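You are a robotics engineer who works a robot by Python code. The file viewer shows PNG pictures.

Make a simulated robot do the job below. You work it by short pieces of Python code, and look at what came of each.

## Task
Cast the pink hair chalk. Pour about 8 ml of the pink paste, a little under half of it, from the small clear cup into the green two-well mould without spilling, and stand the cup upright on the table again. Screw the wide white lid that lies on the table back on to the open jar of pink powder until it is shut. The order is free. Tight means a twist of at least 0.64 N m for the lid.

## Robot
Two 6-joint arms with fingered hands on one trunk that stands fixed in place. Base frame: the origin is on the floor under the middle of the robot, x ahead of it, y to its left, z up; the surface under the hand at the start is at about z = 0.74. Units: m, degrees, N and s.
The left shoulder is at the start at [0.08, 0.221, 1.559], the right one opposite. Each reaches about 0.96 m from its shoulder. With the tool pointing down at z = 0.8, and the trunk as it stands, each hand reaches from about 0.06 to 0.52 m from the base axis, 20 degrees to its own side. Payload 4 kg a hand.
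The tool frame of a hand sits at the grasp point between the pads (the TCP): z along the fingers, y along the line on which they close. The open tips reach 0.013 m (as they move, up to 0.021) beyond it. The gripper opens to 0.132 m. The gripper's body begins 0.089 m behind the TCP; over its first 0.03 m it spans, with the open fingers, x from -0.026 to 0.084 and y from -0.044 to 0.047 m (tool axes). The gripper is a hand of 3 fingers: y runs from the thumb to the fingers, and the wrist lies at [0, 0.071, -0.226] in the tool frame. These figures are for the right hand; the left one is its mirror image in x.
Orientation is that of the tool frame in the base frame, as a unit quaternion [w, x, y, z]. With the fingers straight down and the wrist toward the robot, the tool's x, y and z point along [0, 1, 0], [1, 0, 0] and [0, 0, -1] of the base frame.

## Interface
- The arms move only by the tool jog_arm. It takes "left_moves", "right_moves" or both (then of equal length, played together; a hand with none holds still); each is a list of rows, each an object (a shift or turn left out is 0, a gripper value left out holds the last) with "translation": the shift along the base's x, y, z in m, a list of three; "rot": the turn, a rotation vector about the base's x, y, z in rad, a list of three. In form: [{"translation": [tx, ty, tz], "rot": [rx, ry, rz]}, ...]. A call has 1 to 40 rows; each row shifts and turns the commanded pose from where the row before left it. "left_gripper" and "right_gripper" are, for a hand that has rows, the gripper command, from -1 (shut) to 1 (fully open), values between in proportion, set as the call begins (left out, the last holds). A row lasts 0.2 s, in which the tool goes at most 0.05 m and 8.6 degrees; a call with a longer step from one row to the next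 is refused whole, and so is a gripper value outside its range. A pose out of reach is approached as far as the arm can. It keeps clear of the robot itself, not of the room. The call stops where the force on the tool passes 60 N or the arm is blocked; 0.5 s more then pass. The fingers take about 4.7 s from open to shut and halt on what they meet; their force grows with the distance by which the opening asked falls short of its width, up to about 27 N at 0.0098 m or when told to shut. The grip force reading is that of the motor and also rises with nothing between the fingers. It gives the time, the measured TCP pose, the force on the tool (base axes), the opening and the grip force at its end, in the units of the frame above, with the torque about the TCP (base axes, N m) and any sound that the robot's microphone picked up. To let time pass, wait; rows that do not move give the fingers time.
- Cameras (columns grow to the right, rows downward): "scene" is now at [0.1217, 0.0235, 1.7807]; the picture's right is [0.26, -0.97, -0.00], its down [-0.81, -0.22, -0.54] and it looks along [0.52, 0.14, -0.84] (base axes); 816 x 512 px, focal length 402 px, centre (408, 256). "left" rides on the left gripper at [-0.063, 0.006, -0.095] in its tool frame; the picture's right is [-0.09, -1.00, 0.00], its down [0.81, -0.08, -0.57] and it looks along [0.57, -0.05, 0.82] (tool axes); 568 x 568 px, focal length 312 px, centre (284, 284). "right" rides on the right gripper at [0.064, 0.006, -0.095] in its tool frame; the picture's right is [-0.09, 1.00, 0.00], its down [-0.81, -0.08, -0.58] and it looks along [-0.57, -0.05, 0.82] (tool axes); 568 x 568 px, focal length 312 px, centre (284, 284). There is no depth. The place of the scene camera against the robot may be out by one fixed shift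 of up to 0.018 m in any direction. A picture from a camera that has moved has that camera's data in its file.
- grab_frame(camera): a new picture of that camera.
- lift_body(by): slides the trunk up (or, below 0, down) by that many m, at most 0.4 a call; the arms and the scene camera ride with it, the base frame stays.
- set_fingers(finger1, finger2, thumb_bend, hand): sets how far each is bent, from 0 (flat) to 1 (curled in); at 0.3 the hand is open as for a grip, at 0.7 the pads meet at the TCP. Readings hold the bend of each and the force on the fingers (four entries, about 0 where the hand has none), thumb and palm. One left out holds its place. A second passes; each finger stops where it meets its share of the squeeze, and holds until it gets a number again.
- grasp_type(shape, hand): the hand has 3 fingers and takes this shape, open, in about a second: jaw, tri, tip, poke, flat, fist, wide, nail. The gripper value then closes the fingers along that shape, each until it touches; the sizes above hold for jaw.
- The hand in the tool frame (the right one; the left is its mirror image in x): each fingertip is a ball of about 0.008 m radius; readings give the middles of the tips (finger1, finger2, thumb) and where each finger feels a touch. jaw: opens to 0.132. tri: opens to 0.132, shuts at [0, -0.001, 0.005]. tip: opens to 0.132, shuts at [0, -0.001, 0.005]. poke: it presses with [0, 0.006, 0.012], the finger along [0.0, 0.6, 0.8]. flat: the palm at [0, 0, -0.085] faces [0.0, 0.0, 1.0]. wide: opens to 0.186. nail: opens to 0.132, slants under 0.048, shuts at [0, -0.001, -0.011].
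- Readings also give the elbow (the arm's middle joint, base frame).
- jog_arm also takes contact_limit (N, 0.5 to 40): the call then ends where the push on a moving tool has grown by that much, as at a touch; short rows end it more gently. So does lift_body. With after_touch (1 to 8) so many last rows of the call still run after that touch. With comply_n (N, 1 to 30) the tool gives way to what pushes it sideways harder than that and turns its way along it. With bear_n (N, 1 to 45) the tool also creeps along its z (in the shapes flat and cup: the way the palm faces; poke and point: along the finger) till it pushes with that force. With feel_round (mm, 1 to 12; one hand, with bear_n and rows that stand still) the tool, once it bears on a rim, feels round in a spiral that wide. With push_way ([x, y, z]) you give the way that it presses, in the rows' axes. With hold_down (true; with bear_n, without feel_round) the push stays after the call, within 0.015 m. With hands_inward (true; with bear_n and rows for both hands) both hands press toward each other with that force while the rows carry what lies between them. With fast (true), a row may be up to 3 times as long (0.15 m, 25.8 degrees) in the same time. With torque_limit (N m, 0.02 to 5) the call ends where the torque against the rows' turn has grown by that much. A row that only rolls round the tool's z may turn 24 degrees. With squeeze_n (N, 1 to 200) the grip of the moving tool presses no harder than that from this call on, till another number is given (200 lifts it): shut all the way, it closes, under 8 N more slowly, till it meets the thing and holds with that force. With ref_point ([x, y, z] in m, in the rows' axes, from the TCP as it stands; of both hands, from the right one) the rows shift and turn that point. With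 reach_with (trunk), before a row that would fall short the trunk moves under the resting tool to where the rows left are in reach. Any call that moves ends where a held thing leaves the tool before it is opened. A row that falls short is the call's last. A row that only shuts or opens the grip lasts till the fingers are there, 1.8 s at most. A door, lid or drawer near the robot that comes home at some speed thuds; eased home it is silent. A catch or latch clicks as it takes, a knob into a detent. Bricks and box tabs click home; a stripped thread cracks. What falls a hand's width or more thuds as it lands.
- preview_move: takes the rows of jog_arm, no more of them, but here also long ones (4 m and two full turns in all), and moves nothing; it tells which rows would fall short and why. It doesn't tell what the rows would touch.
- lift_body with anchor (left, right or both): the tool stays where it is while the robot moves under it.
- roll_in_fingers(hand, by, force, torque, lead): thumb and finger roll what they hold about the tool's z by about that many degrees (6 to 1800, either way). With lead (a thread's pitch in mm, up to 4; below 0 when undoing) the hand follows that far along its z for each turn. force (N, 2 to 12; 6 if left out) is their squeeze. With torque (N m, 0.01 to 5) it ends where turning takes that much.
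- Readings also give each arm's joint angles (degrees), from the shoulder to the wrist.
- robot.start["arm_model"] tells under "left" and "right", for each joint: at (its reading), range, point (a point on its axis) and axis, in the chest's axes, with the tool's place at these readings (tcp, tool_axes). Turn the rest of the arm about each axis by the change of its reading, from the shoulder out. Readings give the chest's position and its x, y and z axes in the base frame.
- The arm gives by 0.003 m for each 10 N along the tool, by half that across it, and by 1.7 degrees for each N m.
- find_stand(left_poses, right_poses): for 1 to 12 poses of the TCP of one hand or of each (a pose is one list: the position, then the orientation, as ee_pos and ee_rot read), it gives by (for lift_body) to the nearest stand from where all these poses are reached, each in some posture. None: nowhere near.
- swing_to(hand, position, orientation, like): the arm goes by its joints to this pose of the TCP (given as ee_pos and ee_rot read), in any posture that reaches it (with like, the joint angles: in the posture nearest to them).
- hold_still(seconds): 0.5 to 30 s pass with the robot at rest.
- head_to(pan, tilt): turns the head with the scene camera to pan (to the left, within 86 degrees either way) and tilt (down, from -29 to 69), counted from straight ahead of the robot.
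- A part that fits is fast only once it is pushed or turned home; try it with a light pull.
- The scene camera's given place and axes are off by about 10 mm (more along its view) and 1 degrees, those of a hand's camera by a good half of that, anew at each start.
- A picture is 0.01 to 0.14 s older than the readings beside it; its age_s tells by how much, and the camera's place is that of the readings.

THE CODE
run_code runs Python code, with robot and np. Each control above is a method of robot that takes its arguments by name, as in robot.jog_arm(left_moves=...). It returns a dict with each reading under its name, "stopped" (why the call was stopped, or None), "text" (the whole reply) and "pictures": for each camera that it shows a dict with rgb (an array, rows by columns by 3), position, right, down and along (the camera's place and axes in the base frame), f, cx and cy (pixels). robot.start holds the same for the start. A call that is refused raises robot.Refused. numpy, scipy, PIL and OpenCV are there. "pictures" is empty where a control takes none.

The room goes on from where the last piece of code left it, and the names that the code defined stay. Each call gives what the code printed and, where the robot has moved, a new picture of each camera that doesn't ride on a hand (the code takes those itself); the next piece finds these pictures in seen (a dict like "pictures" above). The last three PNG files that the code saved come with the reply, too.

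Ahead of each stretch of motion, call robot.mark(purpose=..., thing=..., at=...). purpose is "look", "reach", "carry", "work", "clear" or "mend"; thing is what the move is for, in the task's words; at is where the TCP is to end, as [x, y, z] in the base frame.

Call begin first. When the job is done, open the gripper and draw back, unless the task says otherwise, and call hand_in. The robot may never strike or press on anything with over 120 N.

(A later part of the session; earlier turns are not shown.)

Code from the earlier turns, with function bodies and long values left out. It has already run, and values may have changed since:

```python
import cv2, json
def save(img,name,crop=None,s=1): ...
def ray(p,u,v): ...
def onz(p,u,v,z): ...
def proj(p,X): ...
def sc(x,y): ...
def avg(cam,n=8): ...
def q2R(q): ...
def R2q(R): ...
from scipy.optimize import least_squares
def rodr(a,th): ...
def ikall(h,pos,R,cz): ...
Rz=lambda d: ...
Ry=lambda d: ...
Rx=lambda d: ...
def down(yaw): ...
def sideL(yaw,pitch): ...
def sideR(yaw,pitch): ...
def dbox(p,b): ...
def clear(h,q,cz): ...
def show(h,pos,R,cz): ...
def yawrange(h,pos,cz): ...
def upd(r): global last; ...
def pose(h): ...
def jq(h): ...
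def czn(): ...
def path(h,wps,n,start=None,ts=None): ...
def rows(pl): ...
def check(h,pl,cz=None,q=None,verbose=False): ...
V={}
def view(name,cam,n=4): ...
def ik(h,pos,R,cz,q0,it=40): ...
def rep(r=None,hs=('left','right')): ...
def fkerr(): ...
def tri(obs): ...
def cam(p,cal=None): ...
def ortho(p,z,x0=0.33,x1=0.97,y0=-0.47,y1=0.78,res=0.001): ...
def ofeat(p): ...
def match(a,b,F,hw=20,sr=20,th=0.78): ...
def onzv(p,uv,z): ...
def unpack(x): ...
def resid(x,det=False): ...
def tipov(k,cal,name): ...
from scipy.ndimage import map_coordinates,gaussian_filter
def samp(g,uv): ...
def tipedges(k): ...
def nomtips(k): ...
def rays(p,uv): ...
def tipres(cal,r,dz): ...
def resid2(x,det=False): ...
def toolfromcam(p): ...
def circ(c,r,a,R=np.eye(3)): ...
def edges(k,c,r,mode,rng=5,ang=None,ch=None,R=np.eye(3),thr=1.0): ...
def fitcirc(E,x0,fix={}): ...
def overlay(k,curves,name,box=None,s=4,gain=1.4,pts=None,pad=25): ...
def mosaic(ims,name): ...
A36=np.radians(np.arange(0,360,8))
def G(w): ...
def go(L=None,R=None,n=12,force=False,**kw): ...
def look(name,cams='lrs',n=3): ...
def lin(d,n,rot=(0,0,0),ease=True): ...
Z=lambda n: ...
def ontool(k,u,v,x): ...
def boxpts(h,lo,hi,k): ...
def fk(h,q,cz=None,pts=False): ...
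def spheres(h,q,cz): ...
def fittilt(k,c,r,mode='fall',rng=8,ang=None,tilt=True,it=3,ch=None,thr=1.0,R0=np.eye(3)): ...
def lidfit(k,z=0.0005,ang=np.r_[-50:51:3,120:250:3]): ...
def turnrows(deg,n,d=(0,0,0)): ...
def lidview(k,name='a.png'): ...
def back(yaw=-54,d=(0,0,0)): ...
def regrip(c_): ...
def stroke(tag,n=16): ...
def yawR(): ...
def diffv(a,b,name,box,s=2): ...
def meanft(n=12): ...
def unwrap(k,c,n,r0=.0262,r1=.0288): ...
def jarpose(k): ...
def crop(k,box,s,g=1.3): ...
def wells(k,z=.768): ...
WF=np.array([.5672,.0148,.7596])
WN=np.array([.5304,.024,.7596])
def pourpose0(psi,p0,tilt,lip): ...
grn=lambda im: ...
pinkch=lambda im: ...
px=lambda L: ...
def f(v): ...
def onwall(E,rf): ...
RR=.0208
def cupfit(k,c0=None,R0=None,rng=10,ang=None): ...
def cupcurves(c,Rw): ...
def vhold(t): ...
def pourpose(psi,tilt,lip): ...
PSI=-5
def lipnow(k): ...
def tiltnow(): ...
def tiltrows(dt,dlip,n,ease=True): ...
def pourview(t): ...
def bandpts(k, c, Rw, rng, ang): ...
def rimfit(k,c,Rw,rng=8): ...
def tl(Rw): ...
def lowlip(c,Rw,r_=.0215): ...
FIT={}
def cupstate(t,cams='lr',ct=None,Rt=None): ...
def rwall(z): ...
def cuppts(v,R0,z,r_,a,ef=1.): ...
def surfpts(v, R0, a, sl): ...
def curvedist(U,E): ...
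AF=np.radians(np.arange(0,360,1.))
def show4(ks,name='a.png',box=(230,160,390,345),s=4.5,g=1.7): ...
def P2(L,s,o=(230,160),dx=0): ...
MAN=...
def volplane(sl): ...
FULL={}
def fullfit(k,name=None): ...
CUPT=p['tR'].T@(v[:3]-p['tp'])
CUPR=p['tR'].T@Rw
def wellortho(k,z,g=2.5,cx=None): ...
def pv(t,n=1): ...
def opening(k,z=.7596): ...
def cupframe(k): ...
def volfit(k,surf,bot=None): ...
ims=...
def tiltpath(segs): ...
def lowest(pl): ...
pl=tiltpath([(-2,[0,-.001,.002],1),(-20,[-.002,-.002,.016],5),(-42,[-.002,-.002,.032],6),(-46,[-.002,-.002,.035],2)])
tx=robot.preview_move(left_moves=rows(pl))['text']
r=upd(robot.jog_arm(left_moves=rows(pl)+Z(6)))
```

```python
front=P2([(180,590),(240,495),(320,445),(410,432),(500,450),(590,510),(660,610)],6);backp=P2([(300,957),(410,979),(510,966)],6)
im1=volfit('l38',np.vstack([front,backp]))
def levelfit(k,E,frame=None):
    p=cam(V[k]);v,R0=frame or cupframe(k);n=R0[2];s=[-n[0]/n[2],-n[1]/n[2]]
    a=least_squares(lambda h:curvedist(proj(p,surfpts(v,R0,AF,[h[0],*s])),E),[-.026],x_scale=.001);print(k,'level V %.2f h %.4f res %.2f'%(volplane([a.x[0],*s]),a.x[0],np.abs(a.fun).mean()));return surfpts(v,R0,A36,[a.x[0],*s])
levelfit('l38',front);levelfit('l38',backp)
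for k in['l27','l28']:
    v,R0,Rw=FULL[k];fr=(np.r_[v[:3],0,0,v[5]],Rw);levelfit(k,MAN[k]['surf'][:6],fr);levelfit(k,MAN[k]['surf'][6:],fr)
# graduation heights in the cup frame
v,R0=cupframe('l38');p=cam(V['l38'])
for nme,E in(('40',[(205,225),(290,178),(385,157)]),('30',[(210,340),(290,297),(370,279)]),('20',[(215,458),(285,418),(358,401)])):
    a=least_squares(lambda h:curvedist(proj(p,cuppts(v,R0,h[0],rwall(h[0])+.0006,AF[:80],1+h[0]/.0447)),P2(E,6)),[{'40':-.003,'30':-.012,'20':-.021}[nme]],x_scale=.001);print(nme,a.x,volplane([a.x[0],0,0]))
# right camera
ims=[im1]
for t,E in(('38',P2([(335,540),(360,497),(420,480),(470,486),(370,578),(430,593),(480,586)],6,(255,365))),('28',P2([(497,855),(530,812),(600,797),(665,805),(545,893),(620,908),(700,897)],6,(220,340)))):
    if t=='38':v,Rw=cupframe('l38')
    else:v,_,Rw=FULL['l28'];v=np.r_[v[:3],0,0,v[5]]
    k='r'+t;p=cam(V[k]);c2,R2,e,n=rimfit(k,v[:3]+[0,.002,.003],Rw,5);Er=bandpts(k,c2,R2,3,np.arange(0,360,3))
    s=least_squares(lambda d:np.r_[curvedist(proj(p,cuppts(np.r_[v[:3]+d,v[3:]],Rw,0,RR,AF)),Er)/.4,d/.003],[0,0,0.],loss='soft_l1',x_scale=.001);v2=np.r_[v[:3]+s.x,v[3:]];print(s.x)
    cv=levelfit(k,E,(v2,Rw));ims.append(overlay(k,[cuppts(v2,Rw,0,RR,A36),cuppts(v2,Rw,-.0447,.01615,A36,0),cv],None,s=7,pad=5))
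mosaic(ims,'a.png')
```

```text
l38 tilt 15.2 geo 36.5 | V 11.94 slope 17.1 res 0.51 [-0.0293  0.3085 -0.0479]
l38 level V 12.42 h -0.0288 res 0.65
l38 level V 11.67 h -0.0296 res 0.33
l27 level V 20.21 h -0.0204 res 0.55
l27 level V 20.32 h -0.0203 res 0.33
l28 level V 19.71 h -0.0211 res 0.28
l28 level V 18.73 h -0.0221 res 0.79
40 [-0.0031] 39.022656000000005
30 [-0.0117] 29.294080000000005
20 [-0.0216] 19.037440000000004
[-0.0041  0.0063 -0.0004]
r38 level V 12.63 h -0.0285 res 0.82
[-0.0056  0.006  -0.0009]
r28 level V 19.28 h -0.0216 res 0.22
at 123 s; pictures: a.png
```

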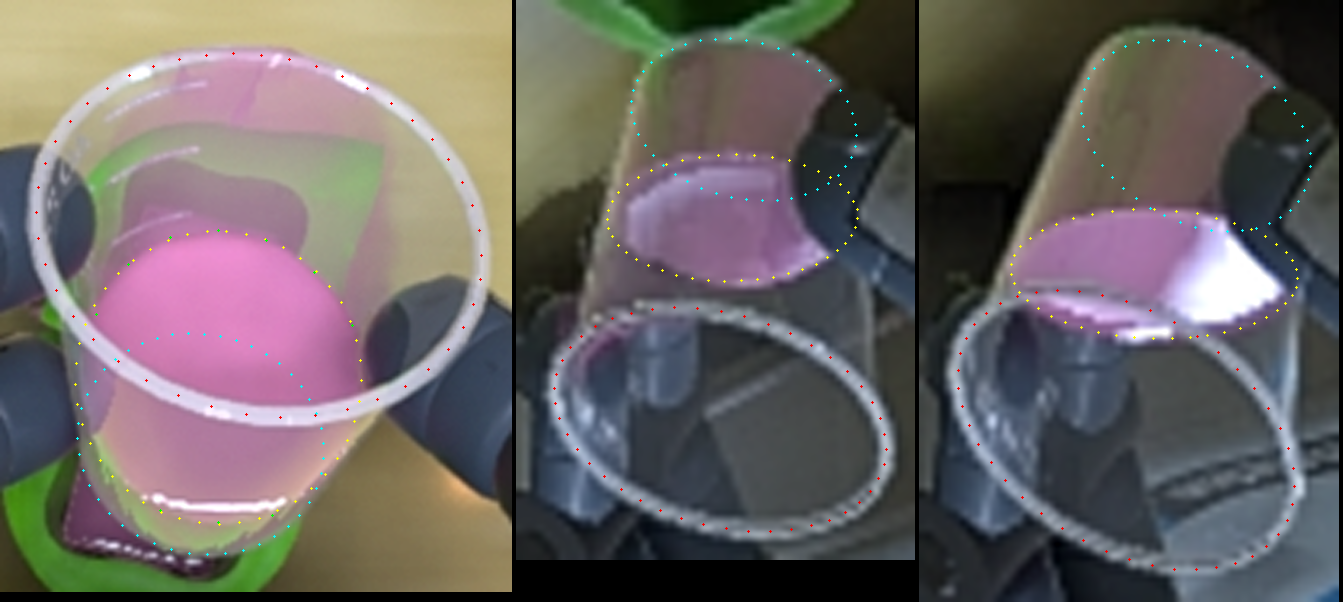

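```python
look('38','lr',n=10)
def snap(k,U,g,mode,rng=3,thr=.3,cen=None):
    t=np.gradient(U,axis=0);n=np.c_[t[:,1],-t[:,0]];n/=np.linalg.norm(n,axis=1)[:,None];n*=np.sign(((U-cen)*n).sum(1))[:,None];out=[];rr=np.arange(-rng,rng+.01,.1)
    for u,ni in zip(U,n):
        v=samp(g,u+np.outer(rr,ni));d={'fall':-np.gradient(v)*10,'rise':np.gradient(v)*10,'peak':v-np.linspace(v[0],v[-1],len(v))}[mode];i=d.argmax()
        if d[i]>thr and 2<i<len(rr)-3:
            w=np.clip(d-.5*d[i],0,None)*(np.abs(rr-rr[i])<1.5);out.append(u+ni*(rr*w).sum()/w.sum())
    return np.array(out)
FR={k:(np.r_[FULL[k][0][:3],0,0,FULL[k][0][5]],FULL[k][2]) for k in('l27','l28')};FR['l38']=cupframe('l38')
FR['l26']=(np.r_[FIT['l26'][0],0,0,0],Rz(28))
ims=[]
for k,h0 in(('l26',-.0203),('l27',-.0204),('l28',-.0211),('l38',-.0288)):
    v,R0=FR[k];p=cam(V[k]);im=p['rgb'].astype(float);cen=proj(p,v[:3]-.025*R0[:,2]);n=R0[2];s=[-n[0]/n[2],-n[1]/n[2]];res={}
    for nme,h in(('40',-.0031),('30',-.0117),('20',-.0216)):
        if nme=='20' and k!='l38':continue
        cv=lambda h,a:cuppts(v,R0,h,rwall(h)+.0006,a,1+h/.0447)
        E=snap(k,proj(p,cv(h,np.radians(np.arange(22,43,2.)))),gaussian_filter(im[...,2],.5),'peak',3,3,cen)
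        res[nme]=round(least_squares(lambda x:curvedist(proj(p,cv(x[0],AF[:80])),E),[h],x_scale=.001,loss='soft_l1',f_scale=.3).x[0]*1000,2)
    E=snap(k,proj(p,surfpts(v,R0,np.radians(np.arange(-60,60,3.)),[h0,*s])),gaussian_filter(im[...,2],.5),'fall',3,2,cen)
    a=least_squares(lambda h:curvedist(proj(p,surfpts(v,R0,AF,[h[0],*s])),E),[h0],x_scale=.001,loss='soft_l1',f_scale=.3)
    print(k,res,'level',round(a.x[0]*1000,2),'V %.2f'%volplane([a.x[0],*s]),'res %.2f'%np.abs(a.fun).mean(),len(E))
mosaic([wellortho('l37',.747,2.6),wellortho('r38',.747,2.0),np.clip(ortho(cam(V['r38']),.747,WN[0]-.025,WN[0]+.025,WN[1]-.027,WN[1]+.023,.0001)*2.,0,255)],'a.png')
save(crop('l38',(200,150,400,380),4.5,1.8),'b.png')
```

```text
left tcp by cam [0.5338 0.0157 0.8079]
  right tcp by cam [ 0.6996 -0.1517  0.8534]
l26 {'40': np.float64(-2.87), '30': np.float64(-11.56)} level -20.3 V 20.35 res 0.26 40
l27 {'40': np.float64(-2.96), '30': np.float64(-11.59)} level -20.25 V 20.39 res 0.24 40
l28 {'40': np.float64(-2.99), '30': np.float64(-11.63)} level -21.07 V 19.78 res 0.75 29
l38 {'40': np.float64(-2.98), '30': np.float64(-11.72), '20': np.float64(-21.61)} level -29.33 V 11.90 res 0.48 40
at 123 s; pictures: a.png, b.png
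```

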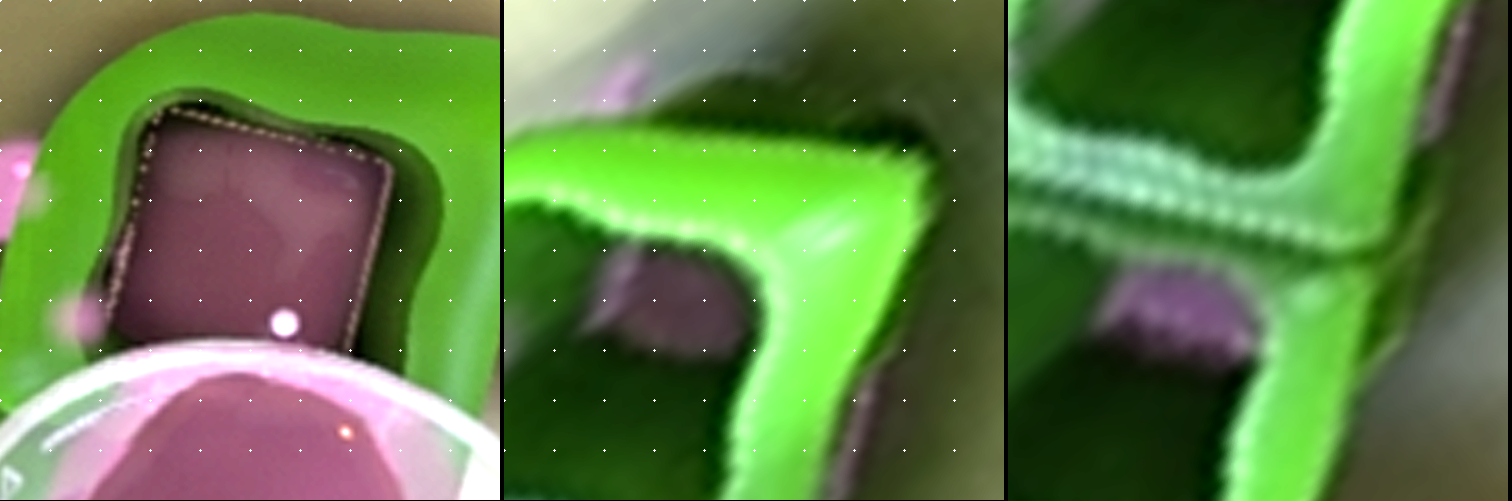

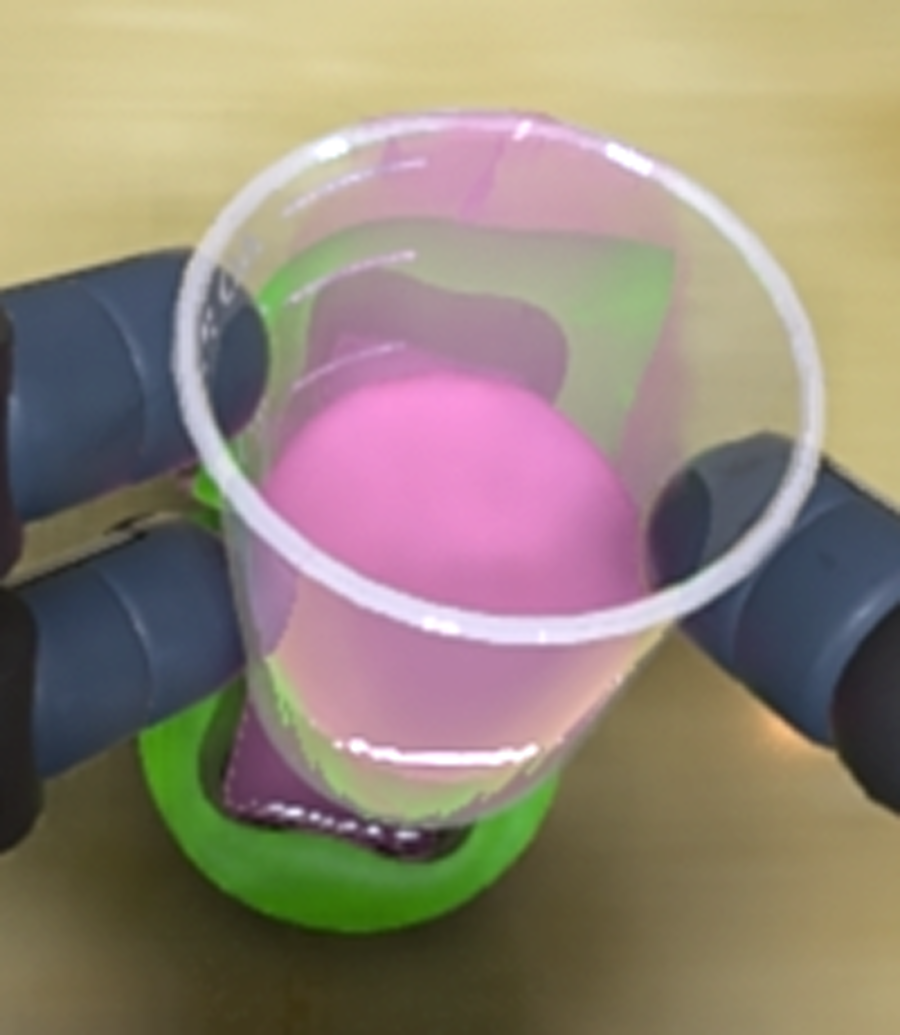

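```python
Rup=Rz(27)@CUPR.T;bt=CUPT+CUPR@[0,0,-.0447];CP=np.array([.912,.296,.7405]);TP=CP-Rup@bt;print(TP,Rup[:,2])
robot.mark(purpose='carry',thing='small clear cup',at=[float(v) for v in TP])
go(L=[((0.56,0.03,0.84),sideL(-4,39)),((0.67,0.10,0.856),sideL(3,33)),((0.80,0.215,0.85),sideL(16,28)),(TP+[-.008,-.004,.036],Rup),(TP+[0,0,.012],Rup)],n=28)
look('39','ls',n=3);cupstate('39','l');print(tiltnow(),'base',V['l39']['tp']+V['l39']['tR']@bt)
save(crop('l39',(100,80,480,430),2.6,1.6),'a.png');save(crop('s39',(430,230,495,295),14,1.4),'b.png')
```

```text
[0.9084 0.2941 0.7661] [ 0.8047  0.4027 -0.4362]
left end q [  4.  42.  42.  56. -23.  47.] maxerr 0.0002 max dq 6 clear (0.032, 'fa', 'carton') step 0.025 2.0
t 129.1 stopped None cz 1.2093
  left [0.9106, 0.2956, 0.7752] [0.521, -0.204, 0.82, 0.118] F [-0.1, -0.2, 0.4] T [0.01, 0.0, 0.0] w 0.0292 g 5.9 ff [3.9, 2.3, 0.0, 0.0, 6.3, 0.0] q [4.2, 42.3, 0.0, 40.0, 59.5, -22.2, 43.8]
   > left_touch: [[-0.0103, 0.0176, 0.003], [0.0106, 0.0168, 0.0057], [0.0002, -0.0171, 0.0023]]
   > left joints allow a turn about the tool's z of: [80.0, -10.0]
  left tcp by cam [0.9083 0.2952 0.7758]
39 L: tilt (1.92, -158.8) in hand [ 0.0037 -0.0004  0.0186] [-4.4643 -0.9398] lip-WF [0.3251 0.2747 0.0339] 0.29 119
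(np.float64(0.50381890080212), np.float64(-176.5913706464272)) base [0.9121 0.2971 0.7502]
at 129 s; pictures: scene, a.png, b.png
```

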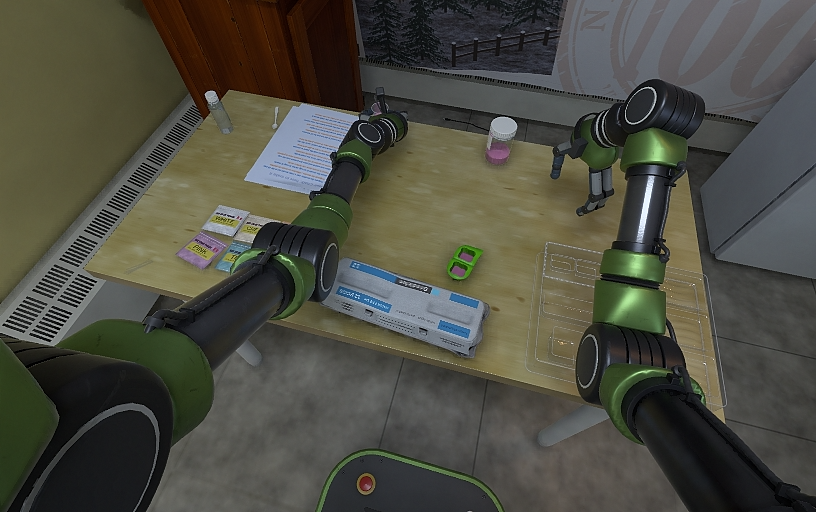

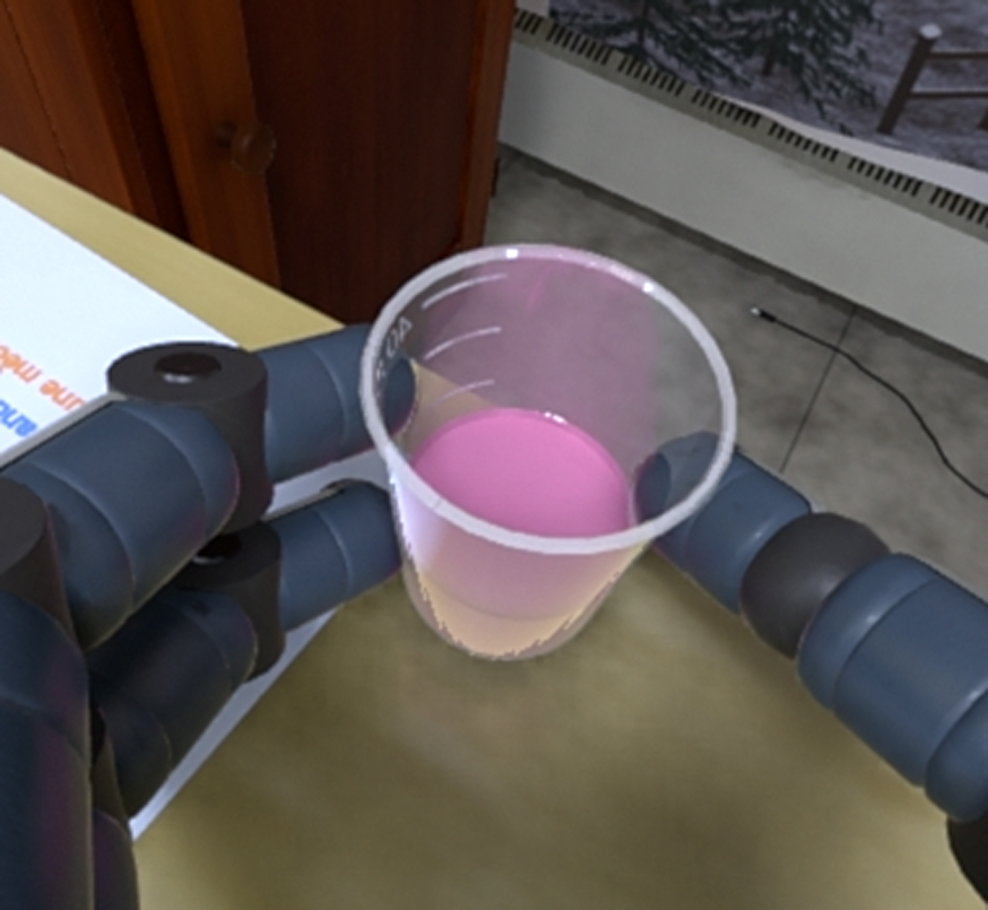

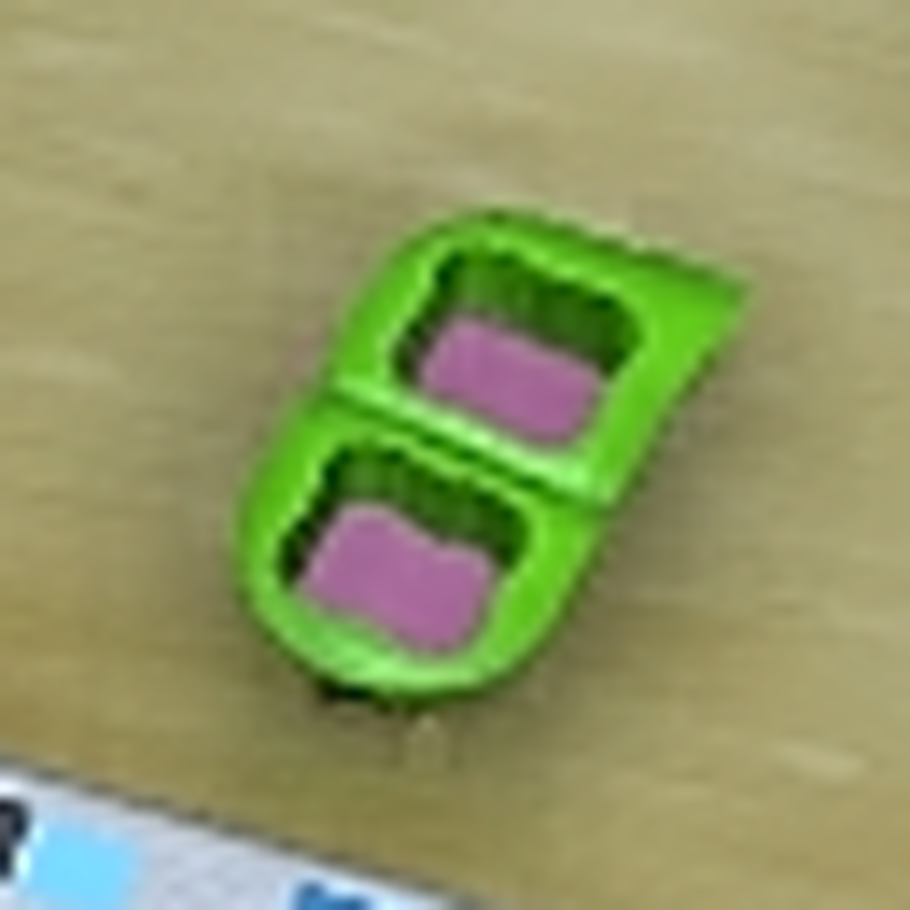

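```python
look('39','l',n=10)
def level(k,fr,h0=-.0288):
    v,R0=fr;p=cam(V[k]);im=p['rgb'].astype(float);cen=proj(p,v[:3]-.028*R0[:,2]);n=R0[2];s=[-n[0]/n[2],-n[1]/n[2]]
    for nm,g in(('blue',im[...,2]),('red',im[...,0]),('pink',im[...,0]-im[...,1])):
        E=snap(k,proj(p,surfpts(v,R0,np.radians(np.arange(-60,60,3.)),[h0,*s])),gaussian_filter(g,.5),'fall',4,2,cen)
        a=least_squares(lambda h:curvedist(proj(p,surfpts(v,R0,AF,[h[0],*s])),E),[h0],x_scale=.001,loss='soft_l1',f_scale=.3)
        print(k,nm,'level',round(a.x[0]*1000,2),'V %.2f'%volplane([a.x[0],*s]),'res %.2f'%np.abs(a.fun).mean(),len(E))
    return overlay(k,[cuppts(v,R0,0,RR,A36),surfpts(v,R0,A36,[a.x[0],*s])],None,box=(230,160,390,345),s=4.6,gain=1.7)
mosaic([level('l27',FR['l27'],-.0203),level('l39',cupframe('l39'))],'a.png')
```

```text
left tcp by cam [0.9083 0.2952 0.7758]
l27 blue level -20.25 V 20.40 res 0.23 40
l27 red level -20.26 V 20.39 res 0.21 40
l27 pink level -20.29 V 20.36 res 0.11 40
l39 blue level -26.89 V 14.06 res 1.31 22
l39 red level -28.32 V 12.75 res 1.39 23
l39 pink level -26.89 V 14.05 res 0.18 25
at 129 s; pictures: a.png
```

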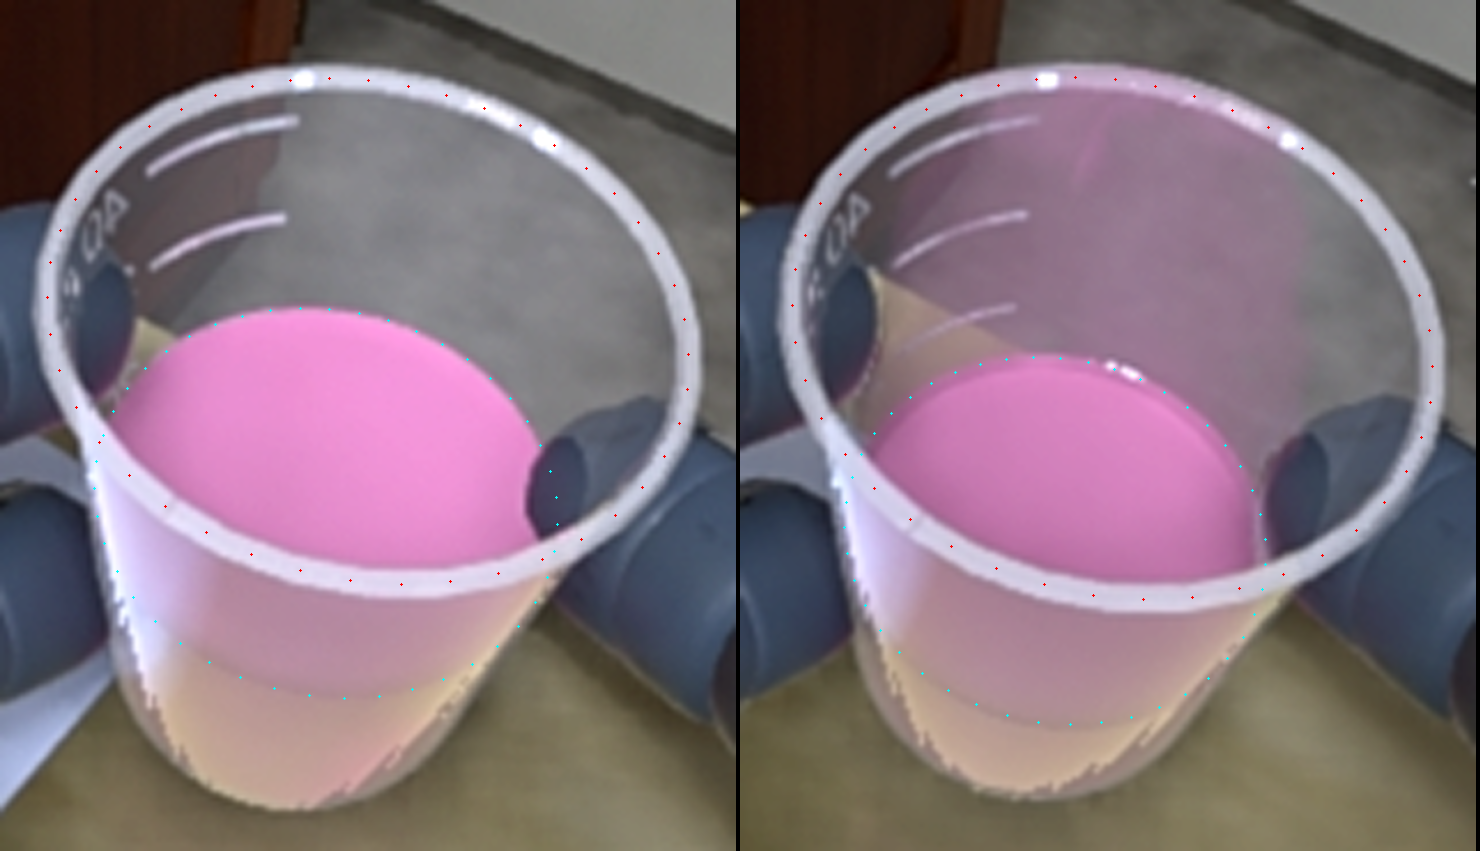

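```python
r=upd(robot.jog_arm(left_moves=lin([0,0,-.005],2,ease=False)+lin([0,0,-.006],6,ease=False),contact_limit=1.5));rep(r,['left'])
r=upd(robot.hold_still(seconds=3));rep(r,['left'])
look('40','lr',n=10);cupstate('40','l');print('base',V['l40']['tp']+V['l40']['tR']@bt)
level('l40',cupframe('l40'),-.0275)
def enh(k,box=(240,215,370,340),s=5.5):
    a=V[k]['rgb'][box[1]:box[3],box[0]:box[2]].astype(float);a=np.clip((a-50)*2.3,0,255).astype(np.uint8);return cv2.resize(a,None,fx=s,fy=s,interpolation=cv2.INTER_CUBIC)
mosaic([enh('l27'),enh('l40')],'a.png');mosaic([enh('l39'),enh('l38')],'b.png')
mosaic([crop('r38',(280,370,360,445),9,1.7),crop('r40',(280,370,360,445),9,1.7)],'c.png')
```

```text
t 131.9 stopped None cz 1.2093
  left [0.9082, 0.2934, 0.7662] [0.521, -0.204, 0.82, 0.118] F [-0.9, -0.4, 0.2] T [-0.02, -0.02, 0.0] w 0.0292 g 6.0 ff [4.0, 2.3, 0.0, 0.1, 6.2, 0.0] q [4.1, 42.5, 0.0, 38.0, 63.4, -21.3, 39.5]
   > left_touch: [[-0.0109, 0.0181, 0.0035], [0.011, 0.0171, 0.0062], [-0.0007, -0.0175, 0.0029]]
   > left joints allow a turn about the tool's z of: [70.0, -10.0]
t 134.9 stopped None cz 1.2093
  left [0.9083, 0.2935, 0.7664] [0.521, -0.204, 0.82, 0.118] F [0.3, -0.5, -0.8] T [-0.03, -0.04, -0.01] w 0.0292 g 6.0 ff [4.0, 2.3, 0.0, 0.0, 6.2, 0.1] q [4.1, 42.5, 0.0, 38.0, 63.4, -21.3, 39.6]
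   > left_mean force: [0.05, 0.07, -0.21]
   > left_touch: [[-0.0114, 0.0184, 0.004], [0.0109, 0.0171, 0.0065], [0.0003, -0.0171, 0.0027]]
   > right_mean force: [-0.18, -0.06, -0.2]
  left tcp by cam [0.9079 0.2927 0.7661]
  right tcp by cam [ 0.6997 -0.1515  0.8535]
40 L: tilt (1.97, -157.4) in hand [ 0.0036 -0.0004  0.0187] [-4.3961 -0.9407] lip-WF [0.3248 0.2716 0.0242] 0.36 118
base [0.9117 0.2946 0.7406]
l40 blue level -26.52 V 14.40 res 0.50 40
l40 red level -26.54 V 14.38 res 0.38 40
l40 pink level -26.64 V 14.29 res 0.16 40
at 135 s; pictures: scene, a.png, b.png, c.png
```

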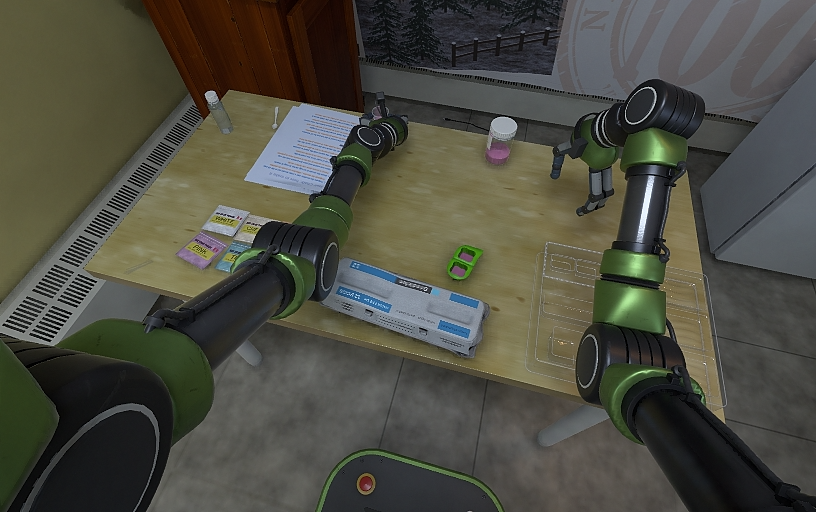

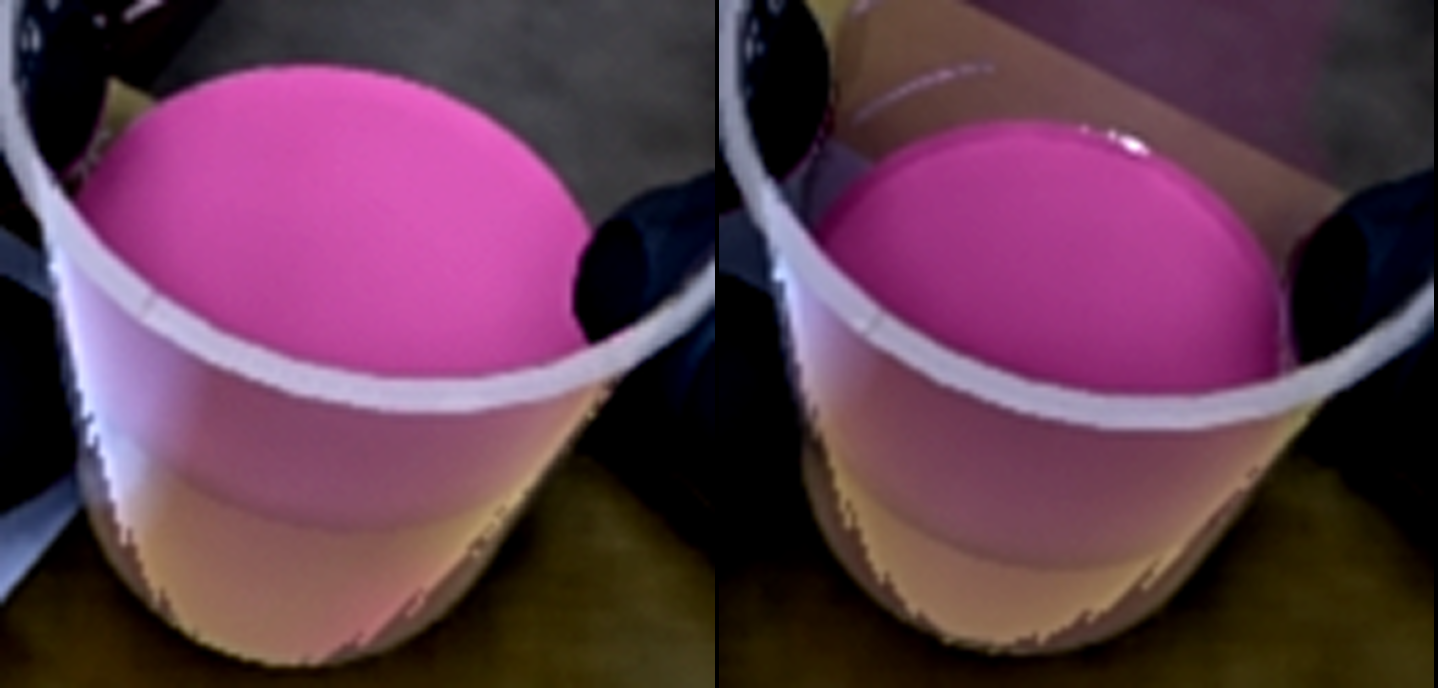

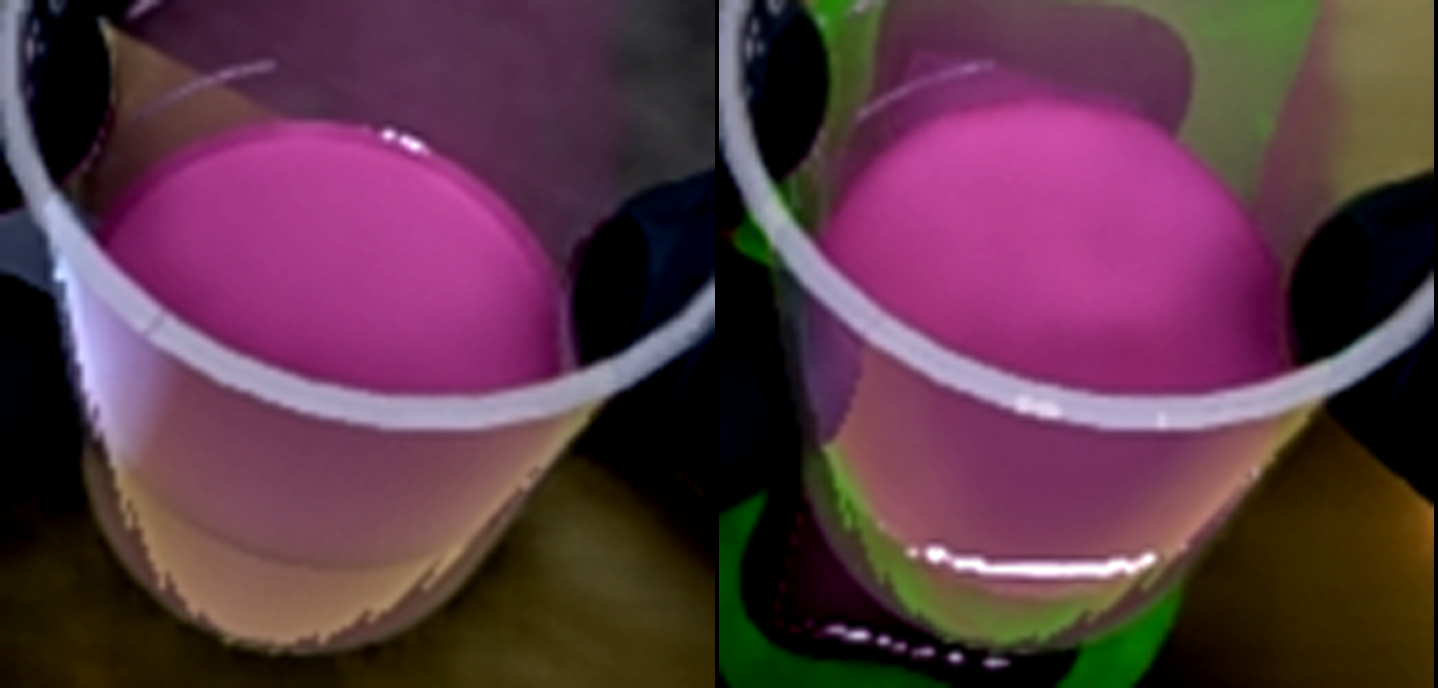

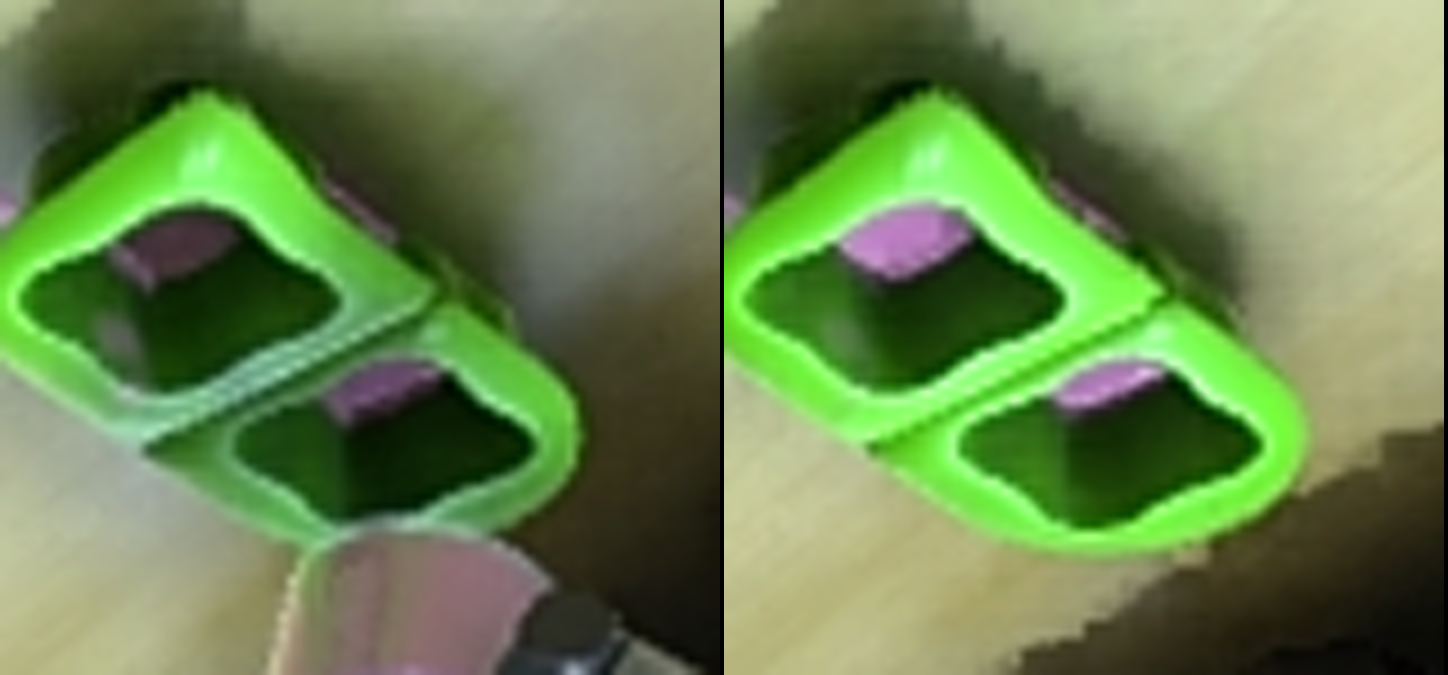

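```python
look('40','s',n=12)
ax_l=np.r_[(WF-WN)[:2],0];ax_l/=np.linalg.norm(ax_l);ax_w=np.cross([0,0,1],ax_l);MC=(WF+WN)/2
def mortho(k,z,res=.00015):
    p=cam(V[k]);a=np.arange(.045,-.045,-res);b=np.arange(.032,-.032,-res);A_,B_=np.meshgrid(a,b,indexing='ij');Wp=np.r_[MC[:2],z]+A_[...,None]*ax_l+B_[...,None]*ax_w
    uv=proj(p,Wp)-.5;return cv2.remap(p['rgb'],uv[...,0].astype(np.float32),uv[...,1].astype(np.float32),cv2.INTER_CUBIC),a,b
def prof(k,z,a0,a1,b0,b1):
    o,a,b=mortho(k,z);o=o.astype(float);m=o[(a>a0)&(a<a1)].mean(0);g=(m[:,0]+m[:,2])/2-m[:,1];sel=(b>b0)&(b<b1);g=g[sel];bb=b[sel]
    i=g.argmax();lo=(g[i]+g[:i+1].min())/2;hi=(g[i]+g[i:].min())/2;j=i;l=i
    while j>0 and g[j]>lo:j-=1
    while l<len(g)-1 and g[l]>hi:l+=1
    return round(bb[j]*1000,2),round(bb[l]*1000,2)
print('left cam pool edges',prof('l37',.746,.017,.027,-.0175,.0125))
for k in('r35','r37','r38','r40'):
    print(k,'far pool',prof(k,.746,.011,.015,-.004,.017),'near pool',prof(k,.746,-.027,-.025,-.004,.017),'strip',prof(k,.746,.003,.009,-.022,-.013))
c=cam(V['r40'])['position']-MC;print('cam',c@ax_l,c@ax_w,c[2]+.0136)
mosaic([np.clip(mortho(k,z)[0]*g,0,255) for k,z,g in(('l37',.746,2.),('r35',.746,2.),('r40',.746,1.4),('r40',.7596,1.4))],'a.png')
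```

```text
left cam pool edges (np.float64(10.85), np.float64(-14.35))
r35 far pool (np.float64(12.65), np.float64(-2.65)) near pool (np.float64(10.1), np.float64(-1.75)) strip (np.float64(-13.9), np.float64(-18.85))
r37 far pool (np.float64(13.85), np.float64(-2.5)) near pool (np.float64(11.6), np.float64(-2.05)) strip (np.float64(-14.05), np.float64(-18.1))
r38 far pool (np.float64(13.85), np.float64(-2.2)) near pool (np.float64(12.2), np.float64(-2.05)) strip (np.float64(-14.05), np.float64(-18.4))
r40 far pool (np.float64(12.2), np.float64(-2.65)) near pool (np.float64(11.75), np.float64(-2.05)) strip (np.float64(-14.05), np.float64(-18.1))
cam 0.2394437273324093 -0.17557874221162176 0.20432378588097738
at 135 s; pictures: a.png
```

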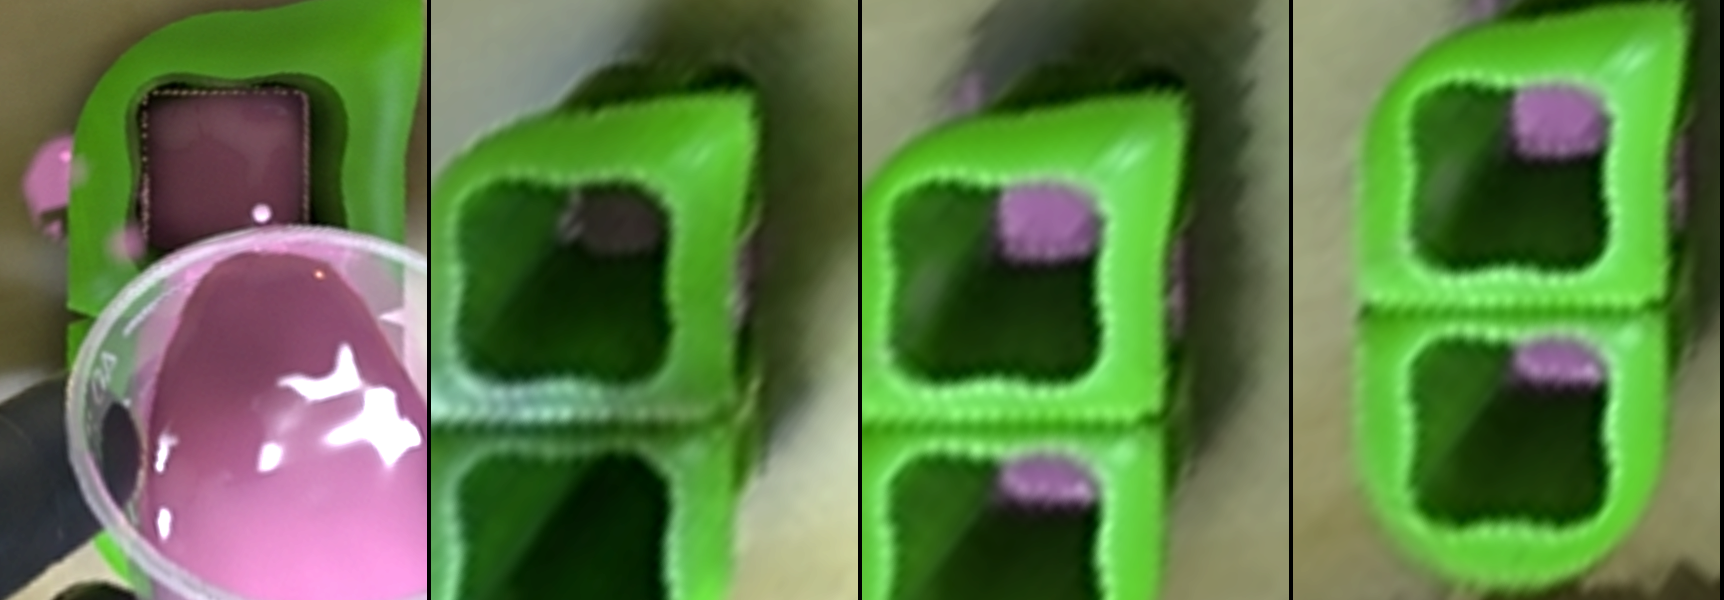

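```python
def pourpose(psi,tilt,lip):
    Rw=Rz(psi)@Ry(tilt);R=Rw@CUPR.T;return np.array(lip)-R@(CUPT+CUPR@[.0215,0,0]),R
PSI=-6;fwd=Rz(PSI)[:,0]
pre=pourpose(PSI,42,WF+[.002,-.002,.042]);print(pre[0])
robot.mark(purpose='mend',thing='pink paste: top the mould up to 8 ml',at=[float(v) for v in pre[0]])
p0_,R0_=pose('left')
go(L=[(p0_+[-.008,-.004,.035],R0_),((0.80,0.22,0.85),sideL(17,30)),((0.66,0.095,0.85),sideL(3,44)),((0.565,0.028,0.83),sideL(-4,60)),pre],n=30)
look('41','lr',n=4);cupstate('41','l');print(tiltnow(),'lip',lipnow('l41')-WF,'lip a,b',(lipnow('l41')-MC)@ax_l,(lipnow('l41')-MC)@ax_w)
print('pool edges',prof('l41',.746,.026,.030,-.0175,.0135))
mosaic([crop('l41',(220,70,400,345),3.6,1.8),crop('r41',(265,365,365,497),7,1.4)],'a.png')
```

```text
[0.5375 0.0161 0.8045]
left end q [-18.   9. 117.  35. -94. 107.] maxerr 0.0002 max dq 6 clear (0.035, 'fa', 'carton') step 0.024 3.1
t 142.0 stopped None cz 1.2095
  left [0.5357, 0.0158, 0.8041] [0.187, 0.044, 0.981, -0.014] F [0.7, -0.1, 0.4] T [0.0, -0.03, 0.03] w 0.0292 g 6.2 ff [3.9, 2.3, 0.1, 0.0, 6.2, 0.0] q [-18.2, 9.1, 0.0, 116.5, 34.9, -93.8, 107.5]
   > left_touch: [[-0.0107, 0.0183, 0.0036], [0.0109, 0.0177, 0.0059], [0.0001, -0.0168, 0.0038]]
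   > left joints allow a turn about the tool's z of: [30.0, -60.0]
  left tcp by cam [0.5361 0.0159 0.8034]
  right tcp by cam [ 0.6997 -0.1518  0.8534]
41 L: tilt (40.66, -6.1) in hand [ 0.0037 -0.0004  0.0185] [-4.5546 -0.9748] lip-WF [ 0.0008 -0.0024  0.0402] 0.28 120
(np.float64(42.51850130645995), np.float64(-5.882843887554245)) lip [ 0.0006 -0.0021  0.0406] lip a,b 0.020063484816915837 -0.0019223300126979318
pool edges (np.float64(11.0), np.float64(-13.45))
at 142 s; pictures: scene, a.png
```

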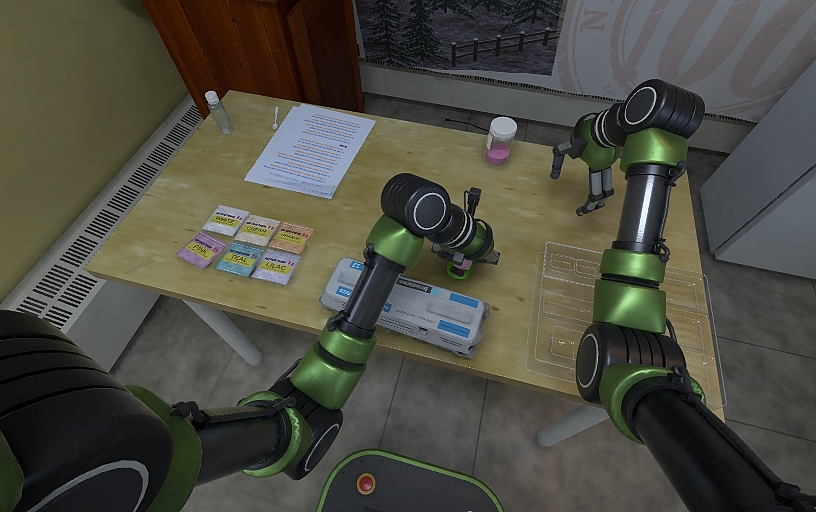

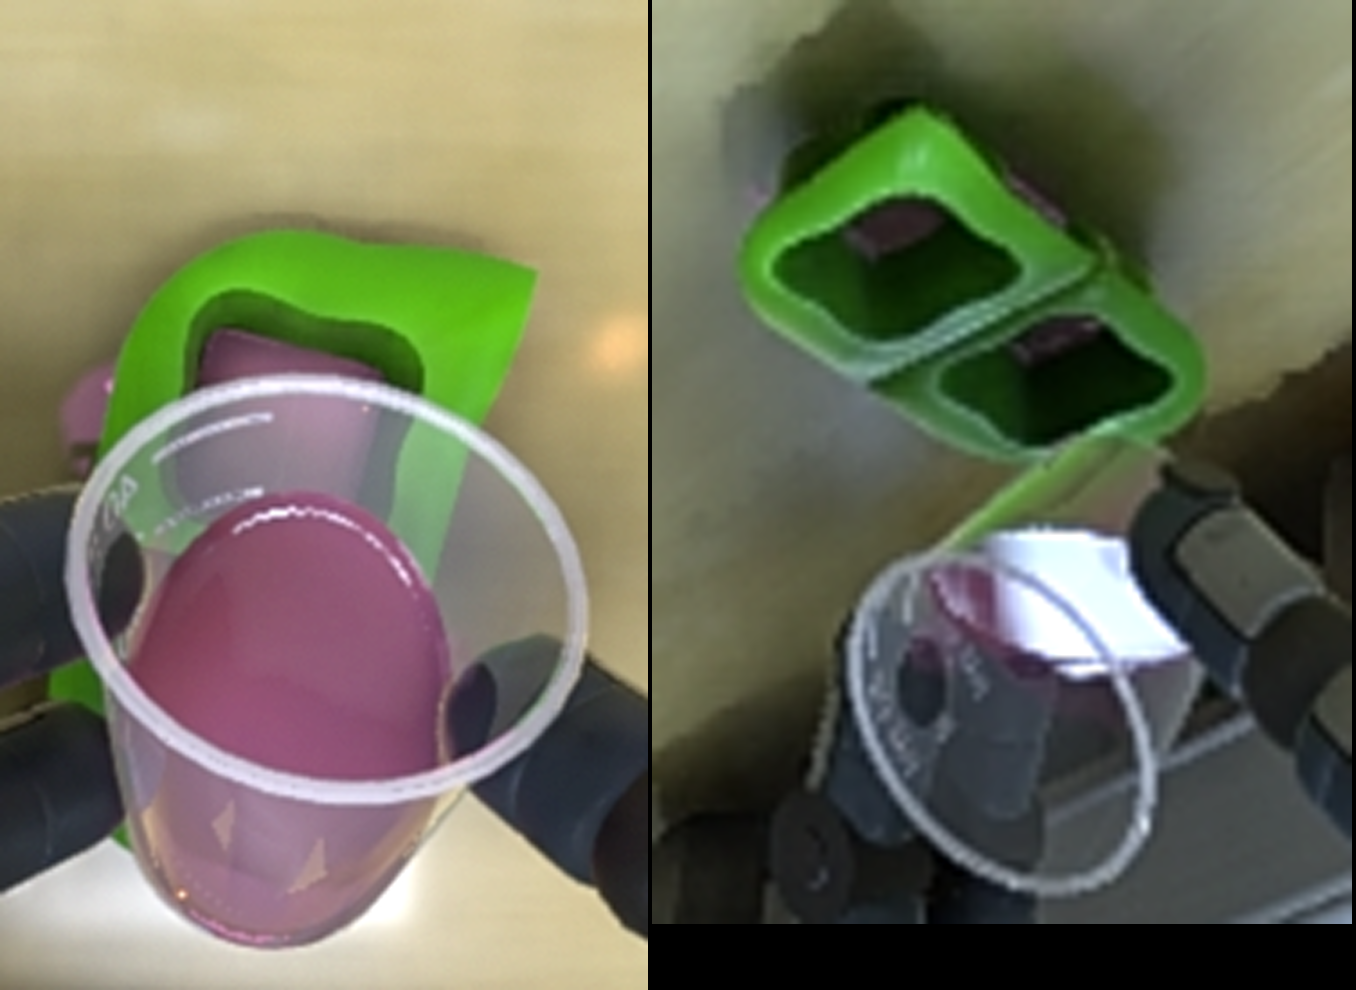

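```python
levelfit('l41',P2([(140,640),(190,550),(245,502),(295,491),(360,510),(415,560),(448,640)],3.6,(220,70)))
levelfit('l41',P2([(240,527),(295,511),(360,535),(405,575)],3.6,(220,70)))
v,R0,Rw=FULL['l28'];levelfit('l28',P2([(1015,248),(1060,242),(1120,257),(1170,283)],4.5,dx=724),(np.r_[v[:3],0,0,v[5]],Rw))
pl=tiltpath([(1.5,[0,0,-.002],1),(11,[-.0005,.0003,-.014],5),(15.5,[-.001,.0005,-.019],4),(16.5,[-.001,.0005,-.020],2)]);check('left',pl);print('lowest',lowest(pl))
r=upd(robot.jog_arm(left_moves=rows(pl)+Z(2)));rep(r,['left'])
pv('42');print('lip a,b',(lipnow('l42')-MC)@ax_l,(lipnow('l42')-MC)@ax_w,'pool',prof('l42',.746,.022,.029,-.0175,.0135))
```

```text
l41 level V 13.45 h -0.0282 res 0.75
l41 level V 11.22 h -0.0307 res 0.50
l28 level V 18.11 h -0.0228 res 0.28
left end q [ -17.   18.  105.   40. -104.  117.] maxerr 0.0001 max dq 1 clear (0.054, 'fa', 'carton') step 0.001 1.9
lowest 0.762442148559784
t 144.8 stopped None cz 1.2095
  left [0.5376, 0.0163, 0.7926] [0.044, 0.046, 0.998, -0.005] F [0.4, 0.2, 0.4] T [-0.03, 0.01, 0.01] w 0.0292 g 5.8 ff [4.0, 2.3, 0.1, 0.0, 6.3, 0.0] q [-16.4, 18.2, 0.0, 104.7, 39.9, -104.4, 116.2]
   > left_mean force: [0.03, -0.02, -0.72]
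   > left_touch: [[-0.0108, 0.0173, 0.003], [0.0104, 0.017, 0.0068], [0.0003, -0.0175, 0.0035]]
   > right_mean force: [-0.08, -0.09, 0.15]
   > left joints allow a turn about the tool's z of: [20.0, -60.0]
  left tcp by cam [0.5387 0.0172 0.7925]
  right tcp by cam [ 0.6996 -0.1519  0.8534]
tilt by hand (np.float64(59.06937485222516), np.float64(-6.125145800010822)) lip [ 0.0009 -0.0005  0.0208]
lip a,b 0.020006516933151884 -0.0002772765550553814 pool (np.float64(11.75), np.float64(-14.05))
at 145 s; pictures: scene, a.png
```

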